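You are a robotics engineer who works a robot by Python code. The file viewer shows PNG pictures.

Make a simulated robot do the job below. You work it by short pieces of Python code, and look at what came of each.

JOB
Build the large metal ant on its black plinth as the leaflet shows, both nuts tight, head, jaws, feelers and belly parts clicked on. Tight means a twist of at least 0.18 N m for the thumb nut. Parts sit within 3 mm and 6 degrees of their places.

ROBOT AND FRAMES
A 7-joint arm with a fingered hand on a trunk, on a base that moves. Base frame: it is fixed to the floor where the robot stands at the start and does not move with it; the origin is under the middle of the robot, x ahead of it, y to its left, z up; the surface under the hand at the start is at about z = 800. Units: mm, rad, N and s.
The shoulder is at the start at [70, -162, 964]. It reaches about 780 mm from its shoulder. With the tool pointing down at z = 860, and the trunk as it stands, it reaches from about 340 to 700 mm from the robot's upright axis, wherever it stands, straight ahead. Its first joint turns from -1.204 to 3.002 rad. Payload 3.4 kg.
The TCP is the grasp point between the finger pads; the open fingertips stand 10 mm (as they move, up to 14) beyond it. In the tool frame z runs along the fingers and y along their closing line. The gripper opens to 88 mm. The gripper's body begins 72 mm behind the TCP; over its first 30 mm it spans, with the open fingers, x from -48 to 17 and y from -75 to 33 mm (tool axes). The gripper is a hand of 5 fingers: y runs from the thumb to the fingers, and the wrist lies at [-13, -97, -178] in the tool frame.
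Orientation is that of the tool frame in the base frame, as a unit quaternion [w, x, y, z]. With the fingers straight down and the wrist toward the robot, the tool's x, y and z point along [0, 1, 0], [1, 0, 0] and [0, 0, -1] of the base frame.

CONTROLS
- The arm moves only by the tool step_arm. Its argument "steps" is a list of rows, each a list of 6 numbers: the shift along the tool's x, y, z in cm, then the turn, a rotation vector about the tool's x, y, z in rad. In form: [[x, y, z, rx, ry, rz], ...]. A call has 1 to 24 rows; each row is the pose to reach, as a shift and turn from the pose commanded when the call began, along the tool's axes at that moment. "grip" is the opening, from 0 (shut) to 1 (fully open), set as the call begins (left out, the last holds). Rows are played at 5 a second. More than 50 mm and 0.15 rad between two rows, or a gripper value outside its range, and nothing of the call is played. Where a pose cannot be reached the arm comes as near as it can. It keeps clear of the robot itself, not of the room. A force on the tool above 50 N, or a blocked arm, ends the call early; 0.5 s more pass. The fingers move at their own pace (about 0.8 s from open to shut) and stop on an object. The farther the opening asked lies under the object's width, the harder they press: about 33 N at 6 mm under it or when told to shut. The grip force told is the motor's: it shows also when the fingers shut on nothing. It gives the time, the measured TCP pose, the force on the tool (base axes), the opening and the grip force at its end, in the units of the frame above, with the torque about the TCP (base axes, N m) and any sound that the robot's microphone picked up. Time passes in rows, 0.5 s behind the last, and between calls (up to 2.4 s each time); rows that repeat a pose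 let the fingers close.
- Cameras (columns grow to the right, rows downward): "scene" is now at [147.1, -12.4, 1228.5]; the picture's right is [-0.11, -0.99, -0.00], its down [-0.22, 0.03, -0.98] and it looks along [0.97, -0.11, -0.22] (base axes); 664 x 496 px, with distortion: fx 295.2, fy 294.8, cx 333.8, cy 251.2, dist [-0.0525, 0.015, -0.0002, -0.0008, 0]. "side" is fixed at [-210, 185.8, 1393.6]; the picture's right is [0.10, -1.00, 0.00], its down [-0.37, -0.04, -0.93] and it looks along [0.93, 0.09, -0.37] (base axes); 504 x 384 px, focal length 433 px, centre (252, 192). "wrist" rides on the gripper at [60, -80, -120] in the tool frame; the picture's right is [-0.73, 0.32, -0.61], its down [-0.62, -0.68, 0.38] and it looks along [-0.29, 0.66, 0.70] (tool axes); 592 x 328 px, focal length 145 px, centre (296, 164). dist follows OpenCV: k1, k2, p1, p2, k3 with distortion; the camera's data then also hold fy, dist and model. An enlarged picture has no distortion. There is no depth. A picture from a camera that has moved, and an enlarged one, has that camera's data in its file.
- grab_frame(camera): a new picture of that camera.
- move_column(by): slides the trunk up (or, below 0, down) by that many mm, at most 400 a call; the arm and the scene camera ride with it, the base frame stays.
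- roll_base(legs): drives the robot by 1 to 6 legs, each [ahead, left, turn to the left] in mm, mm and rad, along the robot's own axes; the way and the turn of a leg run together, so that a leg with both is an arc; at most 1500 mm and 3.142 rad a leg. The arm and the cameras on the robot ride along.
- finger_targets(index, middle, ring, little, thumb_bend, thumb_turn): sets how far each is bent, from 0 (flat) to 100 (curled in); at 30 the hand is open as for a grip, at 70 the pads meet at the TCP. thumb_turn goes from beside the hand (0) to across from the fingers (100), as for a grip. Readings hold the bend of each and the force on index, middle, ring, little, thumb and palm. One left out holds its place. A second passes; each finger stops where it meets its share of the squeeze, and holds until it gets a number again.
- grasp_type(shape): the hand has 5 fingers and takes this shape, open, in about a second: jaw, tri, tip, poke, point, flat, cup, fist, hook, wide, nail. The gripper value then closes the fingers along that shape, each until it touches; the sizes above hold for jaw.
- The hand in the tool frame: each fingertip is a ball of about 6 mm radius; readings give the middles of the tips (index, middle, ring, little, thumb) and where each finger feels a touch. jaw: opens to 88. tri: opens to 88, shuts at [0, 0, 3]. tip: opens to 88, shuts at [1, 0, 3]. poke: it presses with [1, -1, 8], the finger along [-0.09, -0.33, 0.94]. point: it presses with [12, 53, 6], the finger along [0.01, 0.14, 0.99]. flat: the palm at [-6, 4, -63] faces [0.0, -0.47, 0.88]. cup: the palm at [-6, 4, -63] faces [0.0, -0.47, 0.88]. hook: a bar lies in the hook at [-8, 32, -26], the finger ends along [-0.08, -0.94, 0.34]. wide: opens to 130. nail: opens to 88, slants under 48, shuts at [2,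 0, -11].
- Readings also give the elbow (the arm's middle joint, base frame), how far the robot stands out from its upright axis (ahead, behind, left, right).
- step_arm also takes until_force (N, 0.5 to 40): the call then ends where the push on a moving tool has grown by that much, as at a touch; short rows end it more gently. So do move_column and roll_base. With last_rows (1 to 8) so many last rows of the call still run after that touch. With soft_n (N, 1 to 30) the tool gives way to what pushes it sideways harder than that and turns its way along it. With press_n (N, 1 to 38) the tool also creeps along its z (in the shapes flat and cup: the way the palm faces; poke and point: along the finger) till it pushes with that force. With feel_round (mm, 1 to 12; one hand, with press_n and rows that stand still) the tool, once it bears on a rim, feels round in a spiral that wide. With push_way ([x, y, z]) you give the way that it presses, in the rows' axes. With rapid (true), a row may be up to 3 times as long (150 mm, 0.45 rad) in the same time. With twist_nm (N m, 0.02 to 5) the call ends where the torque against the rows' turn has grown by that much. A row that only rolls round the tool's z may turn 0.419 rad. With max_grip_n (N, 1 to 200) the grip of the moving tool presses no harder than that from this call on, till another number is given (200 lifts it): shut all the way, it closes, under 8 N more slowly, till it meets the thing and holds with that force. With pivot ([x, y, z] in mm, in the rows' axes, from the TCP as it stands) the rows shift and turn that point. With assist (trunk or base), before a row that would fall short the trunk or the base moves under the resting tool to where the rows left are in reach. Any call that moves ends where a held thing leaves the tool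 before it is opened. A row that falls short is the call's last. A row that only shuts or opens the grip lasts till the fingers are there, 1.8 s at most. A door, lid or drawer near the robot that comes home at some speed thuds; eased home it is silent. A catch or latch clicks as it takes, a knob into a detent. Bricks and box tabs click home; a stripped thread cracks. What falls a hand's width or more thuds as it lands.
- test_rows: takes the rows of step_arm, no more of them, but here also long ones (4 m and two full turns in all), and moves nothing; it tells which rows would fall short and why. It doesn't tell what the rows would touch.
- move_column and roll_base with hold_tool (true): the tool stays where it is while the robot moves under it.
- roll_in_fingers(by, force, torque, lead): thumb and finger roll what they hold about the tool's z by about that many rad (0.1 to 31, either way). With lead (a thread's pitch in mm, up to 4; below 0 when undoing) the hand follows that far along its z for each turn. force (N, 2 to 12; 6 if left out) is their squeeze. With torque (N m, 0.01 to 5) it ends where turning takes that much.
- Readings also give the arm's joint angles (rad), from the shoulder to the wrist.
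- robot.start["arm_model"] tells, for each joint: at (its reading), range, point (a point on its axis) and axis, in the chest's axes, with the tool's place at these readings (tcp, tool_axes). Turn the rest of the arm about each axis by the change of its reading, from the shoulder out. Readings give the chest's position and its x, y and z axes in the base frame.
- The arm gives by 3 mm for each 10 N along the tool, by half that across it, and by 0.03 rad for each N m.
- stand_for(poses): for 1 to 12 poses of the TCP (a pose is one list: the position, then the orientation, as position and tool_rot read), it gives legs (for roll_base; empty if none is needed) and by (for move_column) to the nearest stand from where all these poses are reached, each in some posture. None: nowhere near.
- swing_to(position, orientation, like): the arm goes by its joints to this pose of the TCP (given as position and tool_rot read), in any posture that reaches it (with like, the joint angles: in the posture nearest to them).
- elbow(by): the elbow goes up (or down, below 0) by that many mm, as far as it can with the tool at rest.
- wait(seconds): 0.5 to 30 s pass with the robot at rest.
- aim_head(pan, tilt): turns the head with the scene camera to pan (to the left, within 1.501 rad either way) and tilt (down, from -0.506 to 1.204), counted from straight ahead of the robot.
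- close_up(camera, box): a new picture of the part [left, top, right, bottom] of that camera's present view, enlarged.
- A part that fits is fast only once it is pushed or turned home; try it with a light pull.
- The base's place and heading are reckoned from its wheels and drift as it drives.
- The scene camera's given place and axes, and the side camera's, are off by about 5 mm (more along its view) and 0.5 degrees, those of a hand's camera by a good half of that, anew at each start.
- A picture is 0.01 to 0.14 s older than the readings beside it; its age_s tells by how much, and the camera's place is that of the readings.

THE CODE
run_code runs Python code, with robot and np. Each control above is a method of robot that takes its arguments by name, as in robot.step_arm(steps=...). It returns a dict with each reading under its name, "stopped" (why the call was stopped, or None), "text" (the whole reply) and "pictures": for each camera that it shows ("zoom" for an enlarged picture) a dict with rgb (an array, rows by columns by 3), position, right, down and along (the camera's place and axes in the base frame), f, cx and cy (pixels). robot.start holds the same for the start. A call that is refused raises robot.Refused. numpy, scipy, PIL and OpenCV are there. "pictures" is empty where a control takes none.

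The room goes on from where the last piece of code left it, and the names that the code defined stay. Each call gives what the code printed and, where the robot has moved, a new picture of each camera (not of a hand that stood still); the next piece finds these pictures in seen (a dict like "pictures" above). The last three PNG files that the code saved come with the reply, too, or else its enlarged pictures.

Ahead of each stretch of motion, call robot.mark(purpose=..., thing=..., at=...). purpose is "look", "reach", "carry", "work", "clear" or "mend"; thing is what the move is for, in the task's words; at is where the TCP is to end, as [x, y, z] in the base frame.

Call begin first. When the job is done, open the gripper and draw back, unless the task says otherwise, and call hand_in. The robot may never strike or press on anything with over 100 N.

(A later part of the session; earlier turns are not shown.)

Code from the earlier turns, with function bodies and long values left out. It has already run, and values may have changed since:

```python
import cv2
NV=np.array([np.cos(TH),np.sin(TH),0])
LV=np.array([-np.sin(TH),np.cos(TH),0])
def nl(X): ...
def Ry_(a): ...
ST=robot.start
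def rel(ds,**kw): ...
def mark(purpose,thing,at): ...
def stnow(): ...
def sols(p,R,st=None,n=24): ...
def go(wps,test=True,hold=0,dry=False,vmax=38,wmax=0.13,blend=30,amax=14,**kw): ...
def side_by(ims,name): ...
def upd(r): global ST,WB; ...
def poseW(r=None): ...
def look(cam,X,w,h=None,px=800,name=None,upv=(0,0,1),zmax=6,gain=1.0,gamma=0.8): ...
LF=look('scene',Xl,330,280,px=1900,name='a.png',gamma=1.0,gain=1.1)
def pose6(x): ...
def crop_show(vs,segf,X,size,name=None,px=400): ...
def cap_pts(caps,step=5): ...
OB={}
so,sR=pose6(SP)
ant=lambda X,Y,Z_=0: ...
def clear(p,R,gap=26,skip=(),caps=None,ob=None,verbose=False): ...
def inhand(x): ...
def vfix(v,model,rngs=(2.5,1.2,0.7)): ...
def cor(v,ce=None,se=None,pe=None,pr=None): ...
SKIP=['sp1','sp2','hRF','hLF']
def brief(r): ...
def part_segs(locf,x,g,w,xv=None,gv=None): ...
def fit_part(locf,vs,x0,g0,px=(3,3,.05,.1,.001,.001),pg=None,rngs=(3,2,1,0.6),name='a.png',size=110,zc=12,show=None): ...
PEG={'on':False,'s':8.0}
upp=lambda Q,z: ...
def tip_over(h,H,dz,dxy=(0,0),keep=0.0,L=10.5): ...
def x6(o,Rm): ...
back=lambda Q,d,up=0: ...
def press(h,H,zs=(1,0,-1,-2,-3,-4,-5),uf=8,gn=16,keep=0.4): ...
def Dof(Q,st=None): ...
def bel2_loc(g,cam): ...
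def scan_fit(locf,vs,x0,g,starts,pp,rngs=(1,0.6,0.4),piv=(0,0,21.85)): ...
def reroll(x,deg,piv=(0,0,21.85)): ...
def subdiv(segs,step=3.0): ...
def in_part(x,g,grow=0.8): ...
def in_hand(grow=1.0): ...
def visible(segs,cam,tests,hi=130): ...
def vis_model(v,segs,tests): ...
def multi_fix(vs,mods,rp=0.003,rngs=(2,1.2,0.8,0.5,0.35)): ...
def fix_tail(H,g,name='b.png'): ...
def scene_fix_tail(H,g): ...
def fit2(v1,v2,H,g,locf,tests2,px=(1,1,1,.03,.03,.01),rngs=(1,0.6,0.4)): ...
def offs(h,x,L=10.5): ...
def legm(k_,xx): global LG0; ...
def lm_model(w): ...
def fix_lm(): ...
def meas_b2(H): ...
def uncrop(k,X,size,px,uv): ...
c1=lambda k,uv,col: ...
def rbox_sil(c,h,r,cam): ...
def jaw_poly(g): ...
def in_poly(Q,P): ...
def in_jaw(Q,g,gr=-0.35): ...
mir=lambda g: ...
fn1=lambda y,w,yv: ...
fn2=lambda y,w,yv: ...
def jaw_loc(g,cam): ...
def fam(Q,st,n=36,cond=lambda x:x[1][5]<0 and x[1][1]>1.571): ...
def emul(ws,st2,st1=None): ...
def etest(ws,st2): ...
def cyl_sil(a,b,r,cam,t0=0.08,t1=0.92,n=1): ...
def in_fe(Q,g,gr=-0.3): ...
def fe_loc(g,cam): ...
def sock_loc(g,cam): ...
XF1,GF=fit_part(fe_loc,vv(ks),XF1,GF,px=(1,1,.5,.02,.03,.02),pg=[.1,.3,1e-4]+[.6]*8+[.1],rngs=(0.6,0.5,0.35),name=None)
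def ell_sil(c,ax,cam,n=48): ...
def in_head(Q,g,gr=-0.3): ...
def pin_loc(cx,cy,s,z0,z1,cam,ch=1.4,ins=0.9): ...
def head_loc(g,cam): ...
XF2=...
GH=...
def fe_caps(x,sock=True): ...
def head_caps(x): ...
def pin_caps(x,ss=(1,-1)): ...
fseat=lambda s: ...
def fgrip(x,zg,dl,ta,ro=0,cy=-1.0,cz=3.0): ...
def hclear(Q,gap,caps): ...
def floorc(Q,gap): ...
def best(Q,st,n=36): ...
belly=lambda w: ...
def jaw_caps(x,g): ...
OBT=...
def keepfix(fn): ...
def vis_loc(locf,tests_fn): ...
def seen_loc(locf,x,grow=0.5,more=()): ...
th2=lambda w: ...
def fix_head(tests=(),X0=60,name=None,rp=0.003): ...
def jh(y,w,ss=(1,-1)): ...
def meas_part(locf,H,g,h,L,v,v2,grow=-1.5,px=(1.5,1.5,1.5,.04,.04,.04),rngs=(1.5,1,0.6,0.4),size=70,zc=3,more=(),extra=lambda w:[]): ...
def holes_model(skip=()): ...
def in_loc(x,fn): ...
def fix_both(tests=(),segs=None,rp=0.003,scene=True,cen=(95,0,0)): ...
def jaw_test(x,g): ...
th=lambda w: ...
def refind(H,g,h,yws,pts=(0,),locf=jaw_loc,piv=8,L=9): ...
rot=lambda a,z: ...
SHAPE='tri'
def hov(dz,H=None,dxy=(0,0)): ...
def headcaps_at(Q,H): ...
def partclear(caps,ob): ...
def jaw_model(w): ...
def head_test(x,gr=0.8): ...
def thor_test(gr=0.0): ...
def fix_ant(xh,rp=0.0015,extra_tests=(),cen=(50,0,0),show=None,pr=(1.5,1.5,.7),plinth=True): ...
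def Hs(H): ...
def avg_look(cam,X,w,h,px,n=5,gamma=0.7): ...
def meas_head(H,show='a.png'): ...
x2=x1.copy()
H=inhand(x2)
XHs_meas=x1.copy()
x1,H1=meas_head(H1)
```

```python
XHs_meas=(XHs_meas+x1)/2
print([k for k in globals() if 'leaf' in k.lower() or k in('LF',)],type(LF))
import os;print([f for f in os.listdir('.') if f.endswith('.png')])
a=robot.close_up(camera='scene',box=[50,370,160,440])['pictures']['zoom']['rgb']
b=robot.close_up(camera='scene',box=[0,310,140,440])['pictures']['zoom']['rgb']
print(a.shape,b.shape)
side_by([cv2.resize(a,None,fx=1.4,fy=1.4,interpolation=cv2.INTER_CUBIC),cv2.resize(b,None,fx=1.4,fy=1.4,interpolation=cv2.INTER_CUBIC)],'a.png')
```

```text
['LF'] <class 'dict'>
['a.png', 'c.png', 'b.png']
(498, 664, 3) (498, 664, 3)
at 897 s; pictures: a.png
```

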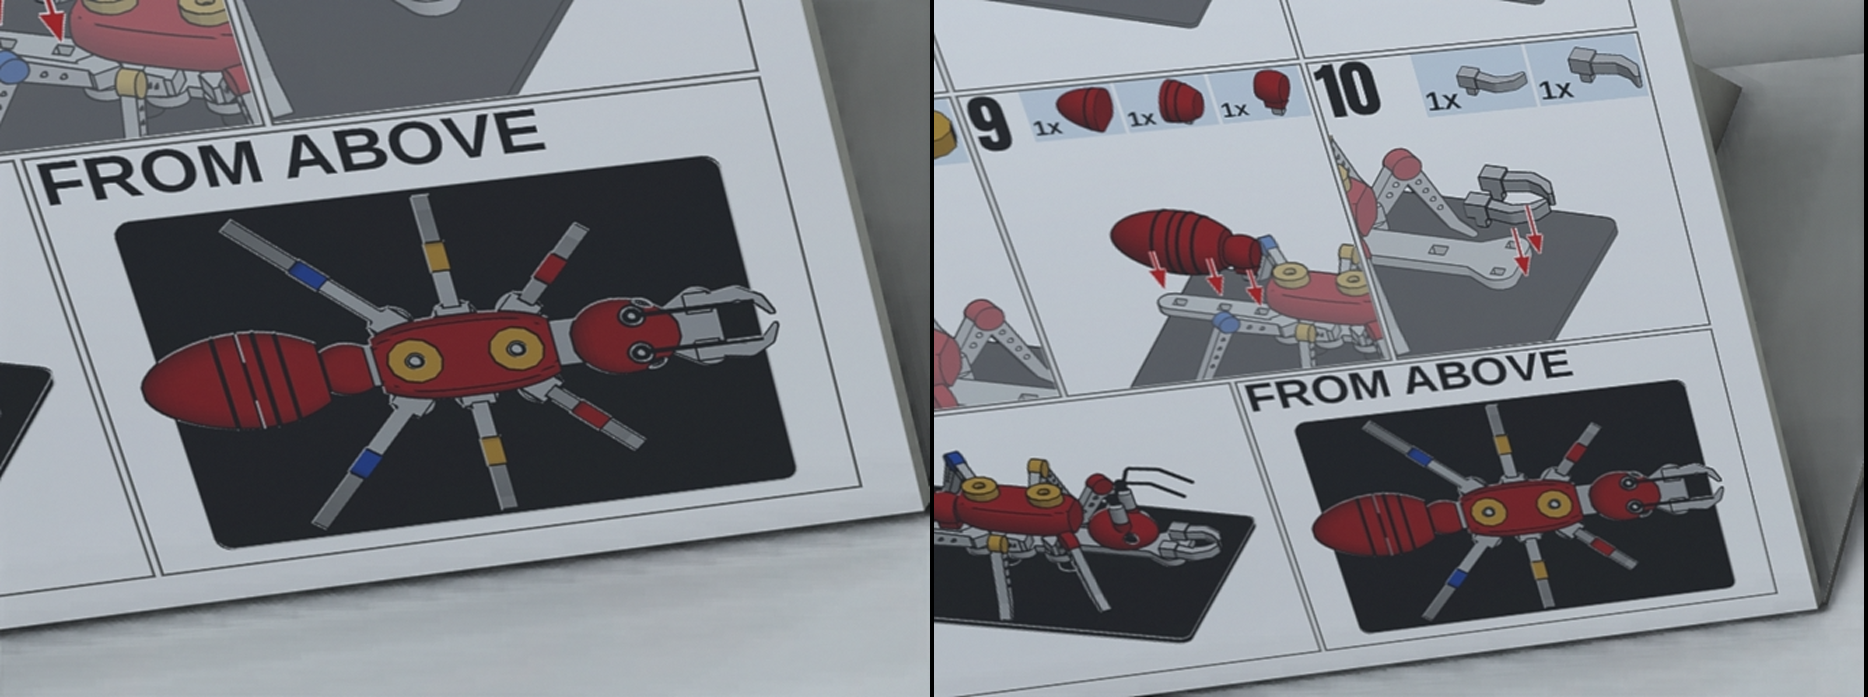

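```python
if 'hH' not in SKIP: SKIP.append('hH')
XHs=XHs_meas.copy();oh,Rh=pose6(XHs)
fseat=lambda s:x6(oh+Rh@[GH[5],s*GH[6],GH[8]],Rh)
print(fseat(1),fseat(-1),[sR.T@(fseat(s)[:3]-so) for s in (1,-1)])
OB['head']=head_caps(XHs)
SH0=SHAPE;SHAPE='tip'
cp=lambda c:cap_pts(c,1.5)
rest=cp(sum([OB[k] for k in ('R1','R2','Y1','Y2','B1','B2','thorax','nutF','nutR','jawL','jawR','head','waist','bel1')],[]))
pinN=cp(pin_caps(XHs,(-1,)));pinF=cp(pin_caps(XHs,(1,)))
print('first feeler: s, zg, dl, tau -> rest, other pin(24,30), own wire(24,30,40), floor at pick fe2 / fe1')
for s in (1,-1):
  for zg in (12,14):
    for dl in (-0.3,0,0.3):
      for ta in (-0.35,-0.5,-0.65):
        xs=fseat(s);Q=fgrip(xs,zg,dl,ta);op=pinN if s==1 else pinF;ow=cp(fe_caps(xs,False))
        print(s,zg,dl,ta,'rest %.1f'%hclear(Q,30,rest),'pin',[round(hclear(Q,g,op),1) for g in (24,30)],'wire',[round(hclear(Q,g,ow),1) for g in (23,30,40)],'floor',round(floorc(fgrip(XF2,zg,dl,ta),34),1))
SHAPE=SH0
```

```text
[821.02 550.52 881.05  -1.53   0.01  -0.01] [799.01 549.65 881.25  -1.53   0.01  -0.01] [array([80.36, 11.7 , 33.92]), array([ 80.15, -10.33,  34.13])]
first feeler: s, zg, dl, tau -> rest, other pin(24,30), own wire(24,30,40), floor at pick fe2 / fe1
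1 12 -0.3 -0.35 rest 4.2 pin [1.5, -0.7] wire [1.0, 1.0, 1.0] floor 4.0
1 12 -0.3 -0.5 rest 4.2 pin [1.5, -0.8] wire [3.2, 3.8, 3.8] floor 3.9
1 12 -0.3 -0.65 rest 4.3 pin [1.5, -0.8] wire [3.2, 5.8, 8.0] floor 3.8
1 12 0 -0.35 rest 4.9 pin [0.1, -2.1] wire [3.1, 3.1, 3.1] floor 5.5
1 12 0 -0.5 rest 5.0 pin [0.0, -2.1] wire [3.2, 5.5, 5.5] floor 5.5
1 12 0 -0.65 rest 5.0 pin [-0.1, -2.1] wire [3.2, 5.8, 9.4] floor 5.5
1 12 0.3 -0.35 rest 5.6 pin [0.3, -1.0] wire [3.2, 5.2, 5.2] floor 2.7
1 12 0.3 -0.5 rest 5.7 pin [-0.1, -1.5] wire [3.2, 5.9, 7.1] floor 2.7
1 12 0.3 -0.65 rest 5.8 pin [-0.5, -2.0] wire [3.2, 5.8, 10.1] floor 2.7
1 14 -0.3 -0.35 rest 6.1 pin [2.2, 0.2] wire [1.9, 2.7, 2.7] floor 5.6
1 14 -0.3 -0.5 rest 6.2 pin [2.2, 0.1] wire [1.9, 4.7, 5.3] floor 5.5
1 14 -0.3 -0.65 rest 6.2 pin [2.2, 0.1] wire [1.8, 4.7, 9.2] floor 5.4
1 14 0 -0.35 rest 6.8 pin [1.4, -1.1] wire [1.9, 4.6, 4.6] floor 7.1
1 14 0 -0.5 rest 6.8 pin [1.4, -1.1] wire [1.9, 4.7, 6.8] floor 7.1
1 14 0 -0.65 rest 6.8 pin [1.3, -1.1] wire [1.8, 4.7, 9.2] floor 7.1
1 14 0.3 -0.35 rest 7.4 pin [1.8, 0.2] wire [1.9, 4.8, 6.4] floor 4.4
1 14 0.3 -0.5 rest 7.5 pin [1.4, 0.2] wire [1.9, 4.7, 8.3] floor 4.3
1 14 0.3 -0.65 rest 7.5 pin [0.9, -0.3] wire [1.8, 4.7, 9.2] floor 4.3
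-1 12 -0.3 -0.35 rest 5.9 pin [0.1, -1.3] wire [1.0, 1.0, 1.0] floor 4.0
-1 12 -0.3 -0.5 rest 5.9 pin [-0.4, -1.4] wire [3.2, 3.8, 3.8] floor 3.9
-1 12 -0.3 -0.65 rest 5.9 pin [-1.0, -2.0] wire [3.2, 5.8, 8.0] floor 3.8
-1 12 0 -0.35 rest 5.3 pin [-0.2, -2.8] wire [3.1, 3.1, 3.1] floor 5.5
-1 12 0 -0.5 rest 5.2 pin [-0.2, -2.9] wire [3.2, 5.5, 5.5] floor 5.5
-1 12 0 -0.65 rest 5.2 pin [-0.2, -2.9] wire [3.2, 5.8, 9.4] floor 5.5
-1 12 0.3 -0.35 rest 5.2 pin [1.4, -0.5] wire [3.2, 5.2, 5.2] floor 2.7
-1 12 0.3 -0.5 rest 5.2 pin [1.3, -0.6] wire [3.2, 5.9, 7.1] floor 2.7
-1 12 0.3 -0.65 rest 5.2 pin [1.3, -0.6] wire [3.2, 5.8, 10.1] floor 2.7
-1 14 -0.3 -0.35 rest 7.8 pin [1.6, -0.3] wire [1.9, 2.7, 2.7] floor 5.6
-1 14 -0.3 -0.5 rest 7.7 pin [1.3, -0.3] wire [1.9, 4.7, 5.3] floor 5.5
-1 14 -0.3 -0.65 rest 7.7 pin [0.7, -0.2] wire [1.8, 4.7, 9.2] floor 5.4
-1 14 0 -0.35 rest 7.2 pin [0.8, -1.6] wire [1.9, 4.6, 4.6] floor 7.1
-1 14 0 -0.5 rest 7.1 pin [0.7, -1.6] wire [1.9, 4.7, 6.8] floor 7.1
-1 14 0 -0.65 rest 7.1 pin [0.7, -1.7] wire [1.8, 4.7, 9.2] floor 7.1
-1 14 0.3 -0.35 rest 7.2 pin [2.2, 0.5] wire [1.9, 4.8, 6.4] floor 4.4
-1 14 0.3 -0.5 rest 7.2 pin [2.1, 0.4] wire [1.9, 4.7, 8.3] floor 4.3
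-1 14 0.3 -0.65 rest 7.1 pin [2.1, 0.3] wire [1.8, 4.7, 9.2] floor 4.3
at 897 s; pictures: none, as the robot has not moved
```

```python
import time,itertools
SH0=SHAPE;SHAPE='tip'
print('second feeler clearances')
for s in (-1,1):
  other=cp(fe_caps(fseat(-s)))
  for dl in (-0.9,-0.75,-0.6,0.6,0.75,0.9):
    for ta in (-0.3,-0.5,-0.7):
        xs=fseat(s);Q=fgrip(xs,14,dl,ta);ow=cp(fe_caps(xs,False))
        print(s,dl,ta,'rest %.1f'%hclear(Q,30,rest),'other',[round(hclear(Q,g,other),1) for g in (23,30)],'wire',[round(hclear(Q,g,ow),1) for g in (23,30,36)],'floor',round(floorc(fgrip(XF1,14,dl,ta),32),1), 'psi',[round(float(np.arctan2(*fgrip(X,14,dl,ta)[1][1::-1,1])),2) for X in (XF1,XF2,xs)])
SHAPE=SH0
t=time.time();print(best(fgrip(XF2,14,0.2,-0.5),stnow()),best(fgrip(fseat(1),14,0.2,-0.5),stnow()),time.time()-t,stnow())
```

```text
second feeler clearances
-1 -0.9 -0.3 rest 9.8 other [-4.4, -4.4] wire [0.0, 0.0, 0.0] floor 0.7 psi [1.02, -0.39, -0.86]
-1 -0.9 -0.5 rest 9.9 other [-7.2, -7.2] wire [1.9, 2.9, 2.9] floor 0.6 psi [1.02, -0.39, -0.86]
-1 -0.9 -0.7 rest 9.9 other [-5.4, -5.4] wire [1.8, 4.7, 7.4] floor 0.5 psi [1.02, -0.39, -0.86]
-1 -0.75 -0.3 rest 9.8 other [-4.9, -4.9] wire [0.3, 0.3, 0.3] floor 1.7 psi [1.17, -0.24, -0.71]
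-1 -0.75 -0.5 rest 9.8 other [-6.7, -6.7] wire [1.9, 3.4, 3.4] floor 1.6 psi [1.17, -0.24, -0.71]
-1 -0.75 -0.7 rest 9.9 other [-4.4, -2.0] wire [1.8, 4.7, 7.4] floor 1.6 psi [1.17, -0.24, -0.71]
-1 -0.6 -0.3 rest 9.7 other [-5.4, -5.4] wire [0.4, 0.4, 0.4] floor 2.9 psi [1.31, -0.1, -0.56]
-1 -0.6 -0.5 rest 9.7 other [-6.4, -4.2] wire [1.9, 4.0, 4.0] floor 2.8 psi [1.31, -0.1, -0.56]
-1 -0.6 -0.7 rest 9.7 other [-7.4, -4.5] wire [1.8, 4.7, 7.4] floor 2.7 psi [1.31, -0.1, -0.56]
-1 0.6 -0.3 rest 6.9 other [1.6, 0.5] wire [1.9, 4.8, 7.4] floor 2.2 psi [2.33, 0.92, 0.64]
-1 0.6 -0.5 rest 6.8 other [1.5, 0.5] wire [1.9, 4.7, 7.4] floor 2.2 psi [2.33, 0.92, 0.64]
-1 0.6 -0.7 rest 6.8 other [1.4, 0.4] wire [1.8, 4.7, 7.4] floor 2.2 psi [2.33, 0.92, 0.64]
-1 0.75 -0.3 rest 7.0 other [3.4, 2.9] wire [1.9, 4.8, 7.4] floor 1.2 psi [2.47, 1.06, 0.79]
-1 0.75 -0.5 rest 6.9 other [3.3, 2.9] wire [1.9, 4.7, 7.4] floor 1.2 psi [2.47, 1.06, 0.79]
-1 0.75 -0.7 rest 6.8 other [3.2, 2.8] wire [1.8, 4.7, 7.4] floor 1.2 psi [2.47, 1.06, 0.79]
-1 0.9 -0.3 rest 7.1 other [5.2, 5.3] wire [1.9, 4.8, 7.4] floor 0.3 psi [2.62, 1.21, 0.94]
-1 0.9 -0.5 rest 7.0 other [5.1, 5.2] wire [1.9, 4.7, 7.4] floor 0.3 psi [2.62, 1.21, 0.94]
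-1 0.9 -0.7 rest 7.0 other [5.0, 5.2] wire [1.8, 4.7, 7.4] floor 0.3 psi [2.62, 1.21, 0.94]
1 -0.9 -0.3 rest 5.8 other [3.9, 3.6] wire [0.0, 0.0, 0.0] floor 0.7 psi [1.02, -0.39, -0.86]
1 -0.9 -0.5 rest 5.9 other [3.8, 3.5] wire [1.9, 2.9, 2.9] floor 0.6 psi [1.02, -0.39, -0.86]
1 -0.9 -0.7 rest 5.9 other [3.7, 3.4] wire [1.8, 4.7, 7.4] floor 0.5 psi [1.02, -0.39, -0.86]
1 -0.75 -0.3 rest 5.8 other [2.4, 1.5] wire [0.3, 0.3, 0.3] floor 1.7 psi [1.17, -0.24, -0.71]
1 -0.75 -0.5 rest 5.8 other [2.3, 1.4] wire [1.9, 3.4, 3.4] floor 1.6 psi [1.17, -0.24, -0.71]
1 -0.75 -0.7 rest 5.9 other [2.2, 1.3] wire [1.8, 4.7, 7.4] floor 1.6 psi [1.17, -0.24, -0.71]
1 -0.6 -0.3 rest 5.8 other [1.0, -0.5] wire [0.4, 0.4, 0.4] floor 2.9 psi [1.31, -0.1, -0.56]
1 -0.6 -0.5 rest 5.8 other [0.9, -0.6] wire [1.9, 4.0, 4.0] floor 2.8 psi [1.31, -0.1, -0.56]
1 -0.6 -0.7 rest 5.9 other [0.8, -0.7] wire [1.8, 4.7, 7.4] floor 2.7 psi [1.31, -0.1, -0.56]
1 0.6 -0.3 rest 9.2 other [-6.6, -4.7] wire [1.9, 4.8, 7.4] floor 2.2 psi [2.33, 0.92, 0.64]
1 0.6 -0.5 rest 9.3 other [-7.2, -5.4] wire [1.9, 4.7, 7.4] floor 2.2 psi [2.33, 0.92, 0.64]
1 0.6 -0.7 rest 9.4 other [-8.9, -6.6] wire [1.8, 4.7, 7.4] floor 2.2 psi [2.33, 0.92, 0.64]
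1 0.75 -0.3 rest 9.6 other [-4.9, -3.7] wire [1.9, 4.8, 7.4] floor 1.2 psi [2.47, 1.06, 0.79]
1 0.75 -0.5 rest 9.6 other [-5.1, -2.9] wire [1.9, 4.7, 7.4] floor 1.2 psi [2.47, 1.06, 0.79]
1 0.75 -0.7 rest 9.7 other [-6.1, -3.6] wire [1.8, 4.7, 7.4] floor 1.2 psi [2.47, 1.06, 0.79]
1 0.9 -0.3 rest 9.6 other [-5.8, -5.2] wire [1.9, 4.8, 7.4] floor 0.3 psi [2.62, 1.21, 0.94]
1 0.9 -0.5 rest 9.6 other [-3.0, -1.4] wire [1.9, 4.7, 7.4] floor 0.3 psi [2.62, 1.21, 0.94]
1 0.9 -0.7 rest 9.7 other [-3.0, -0.7] wire [1.8, 4.7, 7.4] floor 0.3 psi [2.62, 1.21, 0.94]
[0.54, 0.37] [0.08, 0.21] 0.006143331527709961 (np.float64(245.4552312627064), np.float64(258.61478933257655), np.float64(1.0100605446518856), 1076.3)
at 897 s; pictures: none, as the robot has not moved
```

```python
SH0=SHAPE;SHAPE='tip'
bars=cp(OBT['bars'])
for dl in (-0.2,0,0.15,0.3):
    print(dl,[[round(hclear(fgrip(XF2,zg,dl,-0.55),g,bars),1) for g in (23,30,36)] for zg in (13,14)])
SHAPE=SH0
def fseq(XF,s,dl,ta,zg=14):
    Qp=fgrip(XF,zg,dl,ta);Qs=fgrip(fseat(s),zg,dl,ta);return [back(Qp,45),Qp,upp(Qs,25),Qs]
def scan(seq,ls,hds,zs=(1074,),n=245):
    for z in zs:
        print('z',z,'   hd',hds)
        for l in ls:
            row=[]
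            for hd in hds:
                b=[best(Q,(n,l,hd,z)) for Q in seq];row.append('%5.2f/%5.2f'%(min(b[0][0],b[1][0]),min(b[2][0],b[3][0])))
            print('%5d'%l,' | '.join(row))
for ta in (-0.4,-0.55):
    print('fe2',ta);scan(fseq(XF2,1,0.15,ta),(50,100,150,200,258,300),(0.8,1.01,1.2,1.4,1.57))
for ta in (-0.3,-0.5):
    print('fe1',ta);scan(fseq(XF1,-1,0.75,ta),(-150,-100,-50,0,50,100,150,200),(0.8,1.0,1.2,1.4,1.57))
```

```text
-0.2 [[-0.8, -1.6, -2.3], [-0.7, -1.5, -2.2]]
0 [[1.7, 1.5, 1.4], [1.8, 1.6, 1.5]]
0.15 [[0.4, 1.7, 3.3], [0.5, 1.8, 3.4]]
0.3 [[-1.1, -0.2, 1.2], [-1.1, -0.1, 1.3]]
fe2 -0.4
z 1074    hd (0.8, 1.01, 1.2, 1.4, 1.57)
   50  0.86/-1.00 |  0.62/-1.00 |  0.39/-1.00 |  0.42/ 0.01 |  0.32/ 0.21
  100  0.81/-1.00 |  0.59/-1.00 |  0.41/-1.00 |  0.45/ 0.17 |  0.25/ 0.27
  150  0.69/-1.00 |  0.58/-1.00 |  0.49/ 0.08 |  0.32/ 0.23 |  0.10/ 0.34
  200  0.58/-1.00 |  0.54/-1.00 |  0.48/ 0.19 |  0.27/ 0.30 | -1.00/ 0.38
  258  0.34/-1.00 |  0.26/ 0.10 | -1.00/ 0.28 | -1.00/ 0.38 | -1.00/ 0.40
  300 -1.00/-1.00 | -1.00/ 0.20 | -1.00/ 0.35 | -1.00/ 0.37 | -1.00/ 0.39
fe2 -0.55
z 1074    hd (0.8, 1.01, 1.2, 1.4, 1.57)
   50  0.77/-1.00 |  0.63/-1.00 |  0.38/-1.00 |  0.36/-1.00 |  0.43/ 0.07
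  100  0.82/-1.00 |  0.58/-1.00 |  0.35/-1.00 |  0.43/ 0.06 |  0.25/ 0.24
  150  0.78/-1.00 |  0.55/-1.00 |  0.41/ 0.00 |  0.43/ 0.20 |  0.16/ 0.29
  200  0.78/-1.00 |  0.56/-1.00 |  0.50/ 0.12 |  0.22/ 0.25 |  0.09/ 0.30
  258  0.54/-1.00 |  0.58/ 0.05 |  0.45/ 0.20 |  0.03/ 0.28 | -1.00/ 0.38
  300  0.31/-1.00 |  0.17/ 0.11 | -1.00/ 0.23 | -1.00/ 0.34 | -1.00/ 0.36
fe1 -0.3
z 1074    hd (0.8, 1.0, 1.2, 1.4, 1.57)
 -150 -1.00/-1.00 | -1.00/-1.00 |  0.17/-1.00 |  0.20/-1.00 |  0.16/-1.00
 -100 -1.00/-1.00 |  0.07/-1.00 |  0.14/-1.00 |  0.14/-1.00 |  0.08/ 0.04
  -50 -1.00/-1.00 |  0.10/-1.00 |  0.11/-1.00 |  0.06/ 0.04 |  0.00/ 0.21
    0  0.03/-1.00 |  0.03/-1.00 |  0.03/-1.00 | -1.00/ 0.16 | -1.00/ 0.41
   50 -1.00/-1.00 | -1.00/-1.00 | -1.00/ 0.06 | -1.00/ 0.32 | -1.00/ 0.47
  100 -1.00/-1.00 | -1.00/-1.00 | -1.00/ 0.20 | -1.00/ 0.46 | -1.00/ 0.49
  150 -1.00/-1.00 | -1.00/ 0.08 | -1.00/ 0.32 | -1.00/ 0.49 | -1.00/ 0.53
  200 -1.00/-1.00 | -1.00/ 0.21 | -1.00/ 0.47 | -1.00/ 0.54 | -1.00/ 0.52
fe1 -0.5
z 1074    hd (0.8, 1.0, 1.2, 1.4, 1.57)
 -150 -1.00/-1.00 |  0.10/-1.00 |  0.27/-1.00 |  0.33/-1.00 |  0.28/-1.00
 -100  0.01/-1.00 |  0.17/-1.00 |  0.25/-1.00 |  0.27/-1.00 |  0.24/-1.00
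  -50  0.08/-1.00 |  0.21/-1.00 |  0.25/-1.00 |  0.18/-1.00 |  0.13/ 0.14
    0  0.14/-1.00 |  0.18/-1.00 |  0.17/-1.00 |  0.12/ 0.10 |  0.06/ 0.31
   50  0.12/-1.00 |  0.12/-1.00 |  0.06/ 0.01 |  0.01/ 0.23 | -1.00/ 0.36
  100  0.04/-1.00 |  0.01/-1.00 | -1.00/ 0.11 | -1.00/ 0.34 | -1.00/ 0.40
  150 -1.00/-1.00 | -1.00/ 0.02 | -1.00/ 0.27 | -1.00/ 0.37 | -1.00/ 0.47
  200 -1.00/-1.00 | -1.00/ 0.13 | -1.00/ 0.34 | -1.00/ 0.45 | -1.00/ 0.44
at 897 s; pictures: none, as the robot has not moved
```

```python
print(NV,LV,OBT['bars'],ST['stands out'] if 'stands out' in ST else [k for k in ST])
S2={ta:fseq(XF2,1,0.1,ta) for ta in (-0.35,-0.45,-0.55)}
S1={ta:fseq(XF1,-1,0.72,ta) for ta in (-0.4,-0.55,-0.7,-0.85)}
res=[]
for z in (1000,1040,1080,1120):
  for l in (-30,0,30,60,90):
    for hd in (1.35,1.45,1.55,1.65):
        st=(245,l,hd,z);f=lambda seq:min(best(Q,st,24)[0] for Q in seq)
        a=max((f(s),t) for t,s in S2.items());b=max((f(s),t) for t,s in S1.items());res.append((min(a[0],b[0]),st,a,b))
for r_ in sorted(res,reverse=True)[:14]: print(r_)
```

```text
[0.96 0.29 0.  ] [-0.29  0.96  0.  ] [(array([881.47, 108.81, 820.91]), array([924.45, 130.19, 820.91]), 6.3), (array([812.61, 253.93, 820.91]), array([861.85, 278.43, 820.91]), 7)] [580.0, 261.0, 261.0, 490.0]
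(0.08, (245, 90, 1.35, 1080), (0.08, -0.35), (0.09, -0.85))
(0.08, (245, 60, 1.55, 1120), (0.11, -0.35), (0.08, -0.7))
(0.08, (245, 30, 1.55, 1040), (0.13, -0.35), (0.08, -0.7))
(0.08, (245, 0, 1.65, 1080), (0.08, -0.35), (0.08, -0.55))
(0.07, (245, 90, 1.45, 1120), (0.1, -0.35), (0.07, -0.85))
(0.07, (245, 60, 1.45, 1080), (0.11, -0.35), (0.07, -0.7))
(0.07, (245, 30, 1.65, 1120), (0.1, -0.35), (0.07, -0.7))
(0.07, (245, 30, 1.55, 1080), (0.1, -0.35), (0.07, -0.7))
(0.07, (245, 0, 1.65, 1040), (0.16, -0.35), (0.07, -0.7))
(0.06, (245, 90, 1.35, 1040), (0.1, -0.35), (0.06, -0.85))
(0.06, (245, 60, 1.45, 1000), (0.06, -0.35), (0.07, -0.85))
(0.05, (245, 30, 1.45, 1040), (0.05, -0.35), (0.08, -0.7))
(0.05, (245, 0, 1.65, 1000), (0.14, -0.35), (0.05, -0.7))
(0.05, (245, 0, 1.55, 1040), (0.05, -0.35), (0.08, -0.55))
at 897 s; pictures: none, as the robot has not moved
```

```python
S2={(dl,ta):fseq(XF2,1,dl,ta) for dl in (0.1,) for ta in (-0.4,-0.5,-0.6)}
res=[]
for z in (1034,1076,1110):
  for l in (130,160,190,220,258):
    for hd in (1.15,1.25,1.35,1.45):
        st=(245,l,hd,z);f=lambda seq:min(best(Q,st,24)[0] for Q in seq)
        a=max((f(s),t) for t,s in S2.items());res.append((a,st))
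for r_ in sorted(res,reverse=True)[:8]: print(r_)
S1={ta:fseq(XF1,-1,0.72,ta) for ta in (-0.3,-0.4,-0.5,-0.6,-0.7)}
res=[]
for z in (1000,1034,1076,1110):
  for l in (-130,-100,-70,-40,-10,20):
    for hd in (1.4,1.5,1.6,1.7,1.8):
        st=(245,l,hd,z);f=lambda seq:min(best(Q,st,24)[0] for Q in seq)
        a=max((f(s),t) for t,s in S1.items());res.append((a,st))
for r_ in sorted(res,reverse=True)[:12]: print(r_)
def show(Q,st):
    s=[x for x in sols(*Q,st,48) if x[1][5]<-0.25 and x[2][2]>930 and x[1][1]>1.571];s.sort(key=lambda x:-min(x[0],(571-x[3])/50))
    return [(round(x[0],2),np.round(x[1],2).tolist(),np.round(nl(x[2])).tolist(),round(x[3])) for x in s[:1]]
for Q in fseq(XF2,1,0.1,-0.5): print(show(Q,(245,190,1.35,1076)))
for Q in fseq(XF1,-1,0.72,-0.5): print(show(Q,(245,-50,1.6,1076)))
print([j['range'] for j in robot.start['arm_model']['joints']] if 'joints' in robot.start['arm_model'] else robot.start['arm_model'])
```

```text
((0.27, (0.1, -0.4)), (245, 190, 1.35, 1110))
((0.25, (0.1, -0.5)), (245, 220, 1.45, 1110))
((0.24, (0.1, -0.6)), (245, 258, 1.35, 1110))
((0.23, (0.1, -0.4)), (245, 220, 1.35, 1076))
((0.23, (0.1, -0.4)), (245, 190, 1.45, 1110))
((0.23, (0.1, -0.4)), (245, 190, 1.45, 1076))
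((0.23, (0.1, -0.4)), (245, 190, 1.35, 1076))
((0.23, (0.1, -0.5)), (245, 220, 1.45, 1076))
((0.16, -0.5), (245, -100, 1.8, 1076))
((0.16, -0.6), (245, -100, 1.8, 1034))
((0.14, -0.5), (245, -40, 1.7, 1110))
((0.14, -0.5), (245, -70, 1.6, 1034))
((0.14, -0.6), (245, -10, 1.6, 1110))
((0.14, -0.6), (245, -40, 1.6, 1076))
((0.14, -0.6), (245, -70, 1.6, 1000))
((0.14, -0.7), (245, -70, 1.7, 1034))
((0.13, -0.4), (245, -70, 1.6, 1076))
((0.13, -0.4), (245, -100, 1.8, 1110))
((0.13, -0.5), (245, -40, 1.5, 1034))
((0.13, -0.5), (245, -100, 1.7, 1034))
[(np.float64(0.42), [0.69, 2.14, -2.13, 1.09, -2.44, -0.76, -1.48], [604.0, -55.0, 1180.0], 518)]
[(np.float64(0.35), [0.88, 2.1, -2.21, 1.08, -2.51, -0.67, -1.51], [605.0, -66.0, 1150.0], 519)]
[(np.float64(0.22), [-0.79, 2.33, 0.05, 1.3, 1.58, -1.19, 1.26], [698.0, 210.0, 1206.0], 489)]
[(np.float64(0.25), [-0.85, 2.31, 0.07, 1.3, 1.56, -1.16, 1.31], [703.0, 214.0, 1193.0], 490)]
[(np.float64(0.15), [0.34, 2.18, -1.63, 1.76, -2.72, -1.24, -2.65], [664.0, -146.0, 1222.0], 408)]
[(np.float64(0.24), [1.6, 2.28, -1.98, 1.78, 2.6, -1.17, -1.8], [613.0, -266.0, 1060.0], 406)]
[(np.float64(0.19), [-0.94, 2.37, 0.17, 1.1, 1.58, -0.96, 0.94], [674.0, 112.0, 1186.0], 517)]
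[(np.float64(0.15), [-1.01, 2.36, 0.19, 1.1, 1.54, -0.93, 0.99], [677.0, 116.0, 1172.0], 517)]
{'at': [2.50717, 0.41347, -1.9703, 1.21981, 1.92004, -1.41005, 0.72414], 'range': [[-1.15192, 2.96706], [-0.40143, 2.56563], [-2.56563, 2.56563], [0.03491, 2.51327], [-2.86234, 2.86234], [-1.41372, 1.41372], [-3.00197, 3.00197]], 'point': [[69.3, -93.8, 0.2], [69.3, -160.4, 0.3], [119.5, -197.6, 68.7], [252.0, -260.2, 230.3], [318.7, -224.5, 275.9], [440.5, -108.3, 332.1], [473.7, -108.4, 288.2]], 'axis': [[0.0, -1.0, 0.0013], [0.8058, -0.0008, -0.5922], [0.5423, -0.4009, 0.7384], [-0.6498, 0.357, 0.671], [0.6866, 0.6544, 0.3167], [0.5287, -0.7485, 0.4003], [0.6025, -0.0013, -0.7982]], 'slides': [False, False, False, False, False, False, False], 'tcp': [537.6, -96.0, 154.3], 'tool_axes': [[0.0001, 1.0, -0.0016], [1.0, -0.0001, 0.0008], [0.0008, -0.0016, -1.0]]}
at 897 s; pictures: none, as the robot has not moved
```

```python
def best2(Q,st,n=36,full=False):
    s=[x for x in sols(*Q,st,n) if x[1][5]<-0.2 and x[2][2]>930 and x[1][4]>0]
    sc_=lambda x:min(x[0],(571-x[3])/50)
    if not s: return (-1,None) if full else -1
    b=max(s,key=sc_);return (round(float(sc_(b)),2),np.round(b[1],2).tolist(),np.round(nl(b[2])).tolist(),round(b[3])) if full else round(float(sc_(b)),2)
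def scan2(seq,ls,hds,zs=(1076,),n=245):
    for z in zs:
        print('z',z,'   hd',hds)
        for l in ls:
            row=[]
            for hd in hds:
                b=[best2(Q,(n,l,hd,z)) for Q in seq];row.append('%5.2f/%5.2f'%(min(b[0],b[1]),min(b[2],b[3])))
            print('%5d'%l,' | '.join(row))
for ta in (-0.4,-0.55):
    print('fe2',ta);scan2(fseq(XF2,1,0.1,ta),(100,150,200,258),(1.01,1.2,1.3,1.4,1.57))
for ta in (-0.4,-0.6):
    print('fe1',ta);scan2(fseq(XF1,-1,0.72,ta),(-150,-100,-50,0,50,100,200),(1.0,1.2,1.4,1.57,1.75))
for Q in fseq(XF2,1,0.1,-0.5): print(best2(Q,(245,170,1.35,1076),full=True))
for Q in fseq(XF1,-1,0.72,-0.5): print(best2(Q,(245,-50,1.6,1076),full=True))
```

```text
fe2 -0.4
z 1076    hd (1.01, 1.2, 1.3, 1.4, 1.57)
  100  0.60/ 0.04 |  0.38/ 0.04 |  0.28/ 0.04 |  0.18/ 0.15 |  0.05/ 0.26
  150  0.59/ 0.09 |  0.38/ 0.07 |  0.28/ 0.15 |  0.20/ 0.22 |  0.09/ 0.31
  200  0.54/ 0.08 |  0.42/ 0.16 |  0.34/ 0.21 |  0.27/ 0.27 | -1.00/ 0.38
  258  0.30/ 0.09 | -0.01/ 0.25 | -1.00/ 0.31 | -1.00/ 0.37 | -1.00/ 0.40
fe2 -0.55
z 1076    hd (1.01, 1.2, 1.3, 1.4, 1.57)
  100  0.59/-1.00 |  0.36/-1.00 |  0.28/-1.00 |  0.18/ 0.08 |  0.07/ 0.21
  150  0.57/-1.00 |  0.36/ 0.01 |  0.26/ 0.08 |  0.17/ 0.18 |  0.06/ 0.29
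  200  0.57/ 0.04 |  0.37/ 0.11 |  0.27/ 0.19 |  0.21/ 0.25 |  0.10/ 0.30
  258  0.58/ 0.04 |  0.44/ 0.19 |  0.31/ 0.24 |  0.07/ 0.28 | -1.00/ 0.39
fe1 -0.4
z 1076    hd (1.0, 1.2, 1.4, 1.57, 1.75)
 -150  0.33/-1.00 |  0.31/-1.00 |  0.25/-1.00 |  0.26/-1.00 |  0.19/ 0.08
 -100  0.28/-1.00 |  0.25/-1.00 |  0.19/ 0.03 |  0.19/ 0.27 |  0.11/ 0.21
  -50  0.22/-1.00 |  0.18/ 0.18 |  0.14/ 0.24 |  0.11/ 0.20 |  0.03/ 0.42
    0  0.14/ 0.24 |  0.09/ 0.25 |  0.08/ 0.21 |  0.01/ 0.34 | -1.00/ 0.48
   50  0.05/ 0.31 |  0.04/ 0.26 | -1.00/ 0.27 | -1.00/ 0.43 | -1.00/ 0.47
  100 -1.00/ 0.28 | -1.00/ 0.21 | -1.00/ 0.39 | -1.00/ 0.49 | -1.00/ 0.49
  200 -1.00/ 0.23 | -1.00/ 0.43 | -1.00/ 0.49 | -1.00/ 0.49 | -1.00/ 0.39
fe1 -0.6
z 1076    hd (1.0, 1.2, 1.4, 1.57, 1.75)
 -150  0.46/-1.00 |  0.48/-1.00 |  0.41/-1.00 |  0.37/-1.00 |  0.19/-1.00
 -100  0.41/-1.00 |  0.38/-1.00 |  0.38/-1.00 |  0.29/ 0.18 |  0.09/ 0.12
  -50  0.35/-1.00 |  0.29/-1.00 |  0.29/ 0.15 |  0.20/ 0.12 |  0.03/ 0.28
    0  0.22/ 0.03 |  0.21/ 0.18 |  0.19/ 0.14 |  0.11/ 0.22 | -1.00/ 0.39
   50  0.17/ 0.24 |  0.14/ 0.19 |  0.08/ 0.16 |  0.01/ 0.35 | -1.00/ 0.40
  100  0.07/ 0.17 |  0.05/ 0.12 | -1.00/ 0.31 | -1.00/ 0.39 | -1.00/ 0.40
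  200 -1.00/ 0.15 | -1.00/ 0.33 | -1.00/ 0.39 | -1.00/ 0.43 | -1.00/ 0.38
(0.22, [1.33, 2.34, -1.8, 1.2, 2.4, -0.69, -0.62], [534.0, -134.0, 1116.0], 504)
(0.26, [1.42, 2.31, -1.93, 1.18, 2.44, -0.6, -0.69], [542.0, -133.0, 1095.0], 506)
(0.19, [-0.85, 2.37, 0.08, 1.24, 1.63, -1.19, 1.25], [696.0, 210.0, 1202.0], 498)
(0.2, [-0.91, 2.36, 0.11, 1.24, 1.61, -1.16, 1.29], [701.0, 213.0, 1189.0], 498)
(0.12, [1.56, 2.33, -1.83, 1.76, 2.61, -1.29, -1.71], [603.0, -274.0, 1070.0], 408)
(0.22, [1.64, 2.3, -1.98, 1.78, 2.56, -1.19, -1.76], [610.0, -268.0, 1052.0], 406)
(0.19, [-0.97, 2.31, 0.3, 1.1, 1.47, -1.03, 0.94], [683.0, 102.0, 1176.0], 517)
(0.16, [1.97, 0.98, -2.4, 1.1, 1.17, -1.19, 0.93], [703.0, 85.0, 1130.0], 517)
at 897 s; pictures: none, as the robot has not moved
```

```python
p,R=poseW()
print(clear(p,R,gap=64,skip=('head',),verbose=True),[round(hclear((p+[0,0,z],R),64,cp(pin_caps(XHs)+head_caps(XHs)[2:])),1) for z in (0,10,20,30,40,55)])
mark('clear','head',p+[0,-12,58])
r=rel([[0,0,-0.6],[0,0,-0.8]],grip=52/88,max_grip_n=200)
print(ST['fingertips'])
assert max(ST['finger forces'])<1.0 and not r['stopped']
p,R=poseW()
r=go([(p+[0,0,36],R),(p+[0,-12,60],R@Ry_(-0.08))],vmax=24,amax=10,blend=12)
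r=upd(robot.grasp_type(shape='tip'));brief(r);SHAPE='tip';print(ST['fingertips'])
v=look('wrist',ant(80,0,25),120,120,px=900,gamma=0.7)
v2=look('scene',ant(85,0,25),150,120,px=1100,gamma=0.7)
side_by([v['rgb'],v2['rgb']],'a.png')
```

```text
[(6.5, 'R2'), (12.4, 'R1'), (19.4, 'spine')] [8.1, 6.8, 8.4, 10.6, 13.5, 22.6]
stopped: no | time_s=898.7 force=[0.0, -0.8, 0.1] gripper_width=52.0 finger forces=[0.0, 0.1, 0.1, 0.0, 0.0, 0.0] joint angles=[-0.87, 2.14, 0.37, 1.61, 1.18, -0.73, 1.86] elbow [ 686.   87. 1171.]
   at [808.57 553.17 865.19]
[[7.6, 33.4, 2.9], [-6.9, 32.1, 2.6], [-20.9, -6.1, -47.0], [-30.0, -7.2, -51.9], [0.5, -33.5, 2.1]]
stopped: no | time_s=900.1 force=[-0.2, 0.3, 0.7] gripper_width=52.0 finger forces=[0.0, 0.1, 0.1, 0.0, 0.1, 0.0] joint angles=[-0.7, 2.16, 0.35, 1.6, 1.38, -0.89, 1.64] elbow [ 670.   80. 1197.]
   at [809.69 542.22 926.78] off [1.13 1.05 1.58] deg [-0.07  0.13 -0.2 ]
stopped: no | time_s=901.0 force=[-0.2, -0.1, -0.5] gripper_width=81.0 finger forces=[0.0, 0.0, 0.0, 0.0, 0.0, 0.1] joint angles=[-0.7, 2.16, 0.35, 1.6, 1.38, -0.88, 1.64] elbow [ 670.   80. 1197.]
[[-0.3, 48.8, 1.6], [-6.9, -2.9, -37.4], [-20.5, -6.4, -46.4], [-31.2, -7.0, -51.6], [-0.3, -49.5, 1.1]]
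at 907 s; pictures: scene, wrist, side, a.png
```

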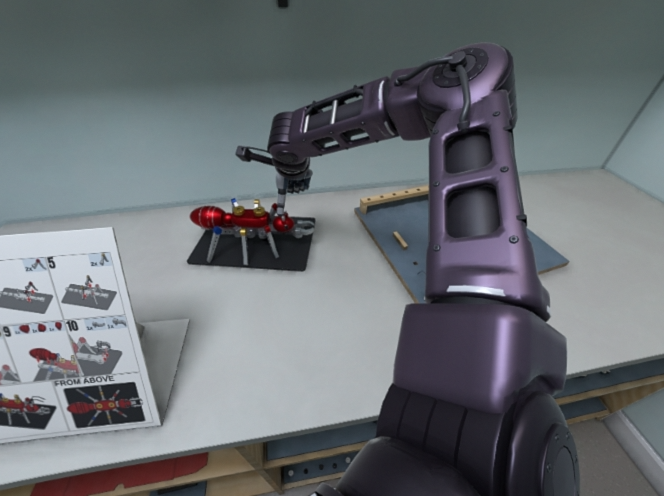

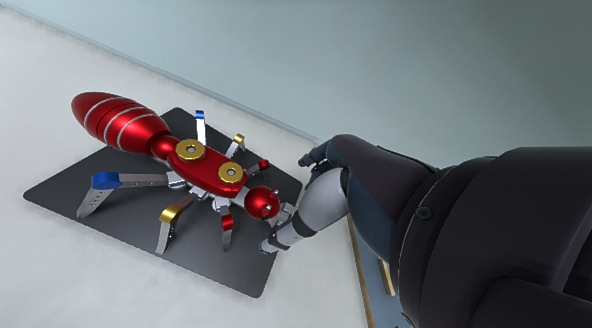

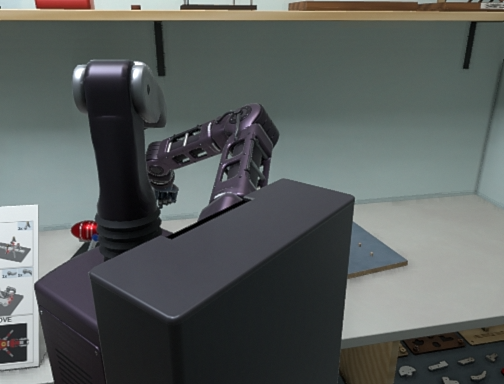

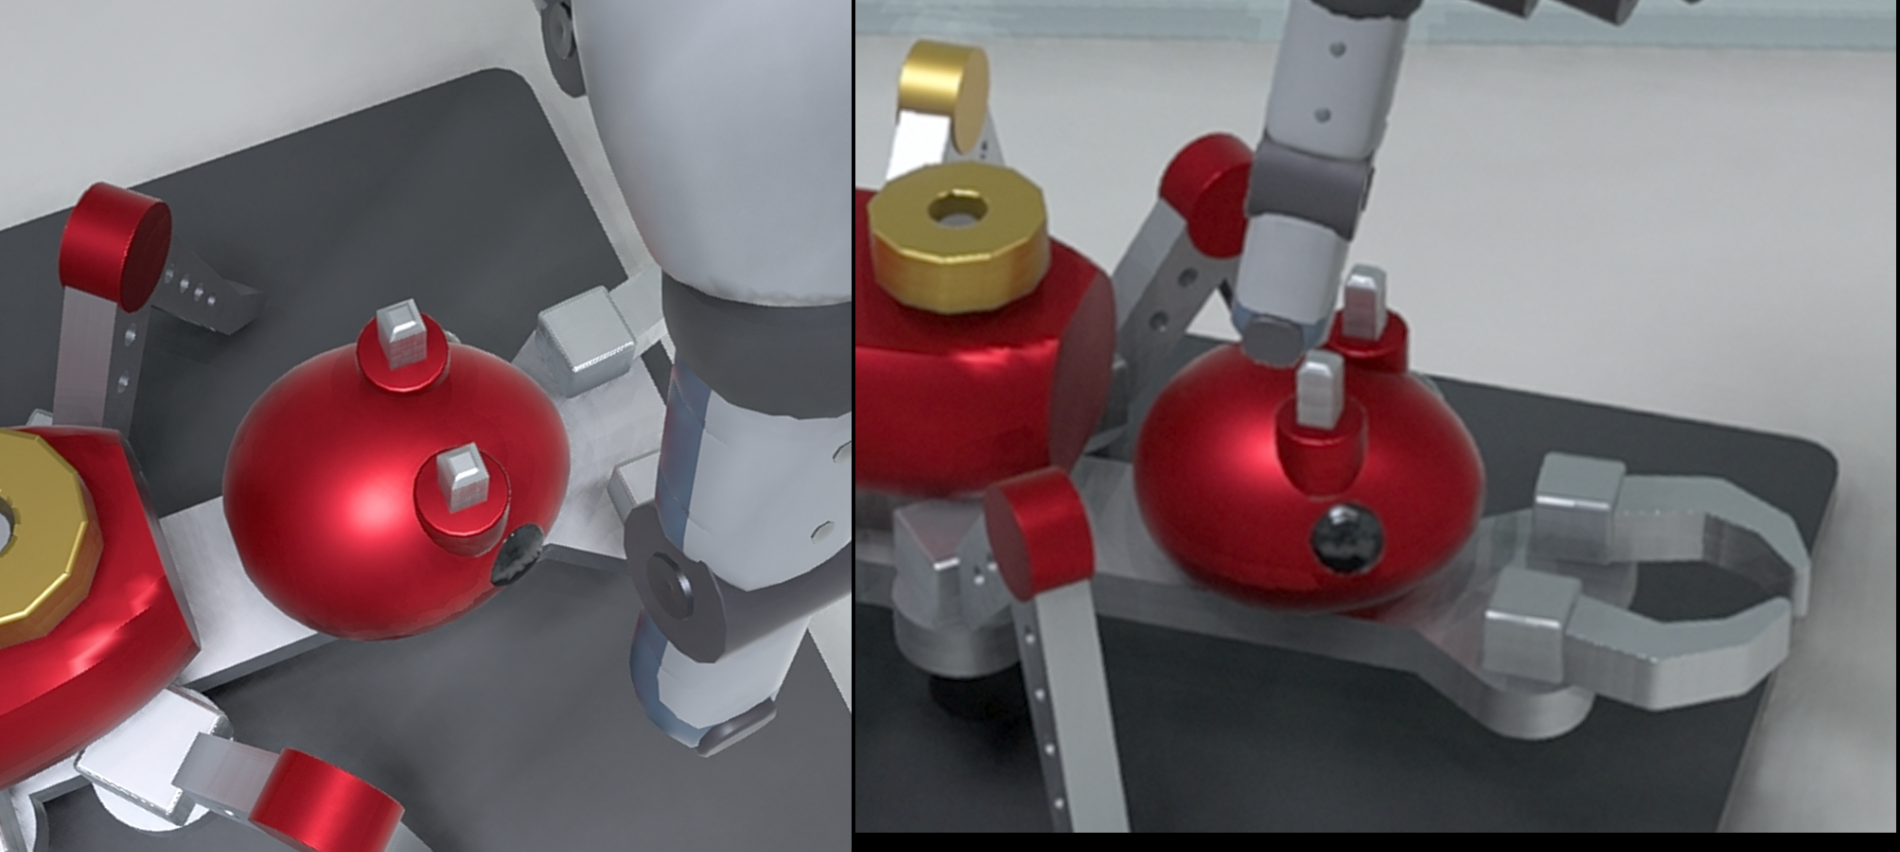

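```python
PEG['on']=False
v,v2,md=fix_ant(XHs)
vw=look('wrist',XHs[:3]+[0,0,22],80,80,px=1200,gamma=0.7)
u=avg_look('scene',ant(85,0,20),100,80,1500);md2=vis_model(u,holes_model()+jaw_model(cor(u)),[in_hand(1.0),head_test(XHs,1.0)]);print(vfix(u,md2,rngs=(2,1,0.6,0.4)))
loc=seen_loc(head_loc,XHs,-1.0)
for vs in ([vw],[vw,u]):
    x1,_=fit_part(loc,vs,XHs,GH,px=(1.5,1.5,1.5,.03,.02,.02),rngs=(1.5,1,0.6,0.4),name=None);offs('hH',x1,11)
    o_,R_=pose6(x1);print([np.round(sR.T@(o_+R_@[GH[5],s*GH[6],GH[8]]-so),2) for s in (1,-1)])
crop_show([vw,u],lambda w:part_segs(loc,x1,GH,w),x1[:3]+[0,0,30],50,'a.png',px=940)
```

```text
efit n 789 median 0.09 inliers 1.00 | hand pose fix [ 0.18  0.11 -0.63] [-0.08  0.37 -0.09] (was [-0.33 -0.14  0.17] )
scene fix [ 0.64 -0.27]
[0.56 0.6 ]
efit n 209 median 0.06 inliers 1.00 | pose [809.47 555.25 847.18] [-87.89   0.37  -0.12] shape 
off seat [-0.74  0.39  0.06] peg tip [ -0.81   0.36 -10.94] deg about x,y,z [-0.1  0.4 -0.7]
[array([80.38, 11.4 , 34.23]), array([ 80.1 , -10.62,  34.28])]
efit n 271 median 0.13 inliers 1.00 | pose [809.91 555.88 845.27] [-87.62   2.25  -1.27] shape 
off seat [-1.34  0.86 -1.86] peg tip [ -1.77   0.62 -12.84] deg about x,y,z [-1.3  2.3 -0.4]
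[array([80.84, 12.58, 31.9 ]), array([80.69, -9.44, 32.39])]
at 937 s; pictures: a.png
```

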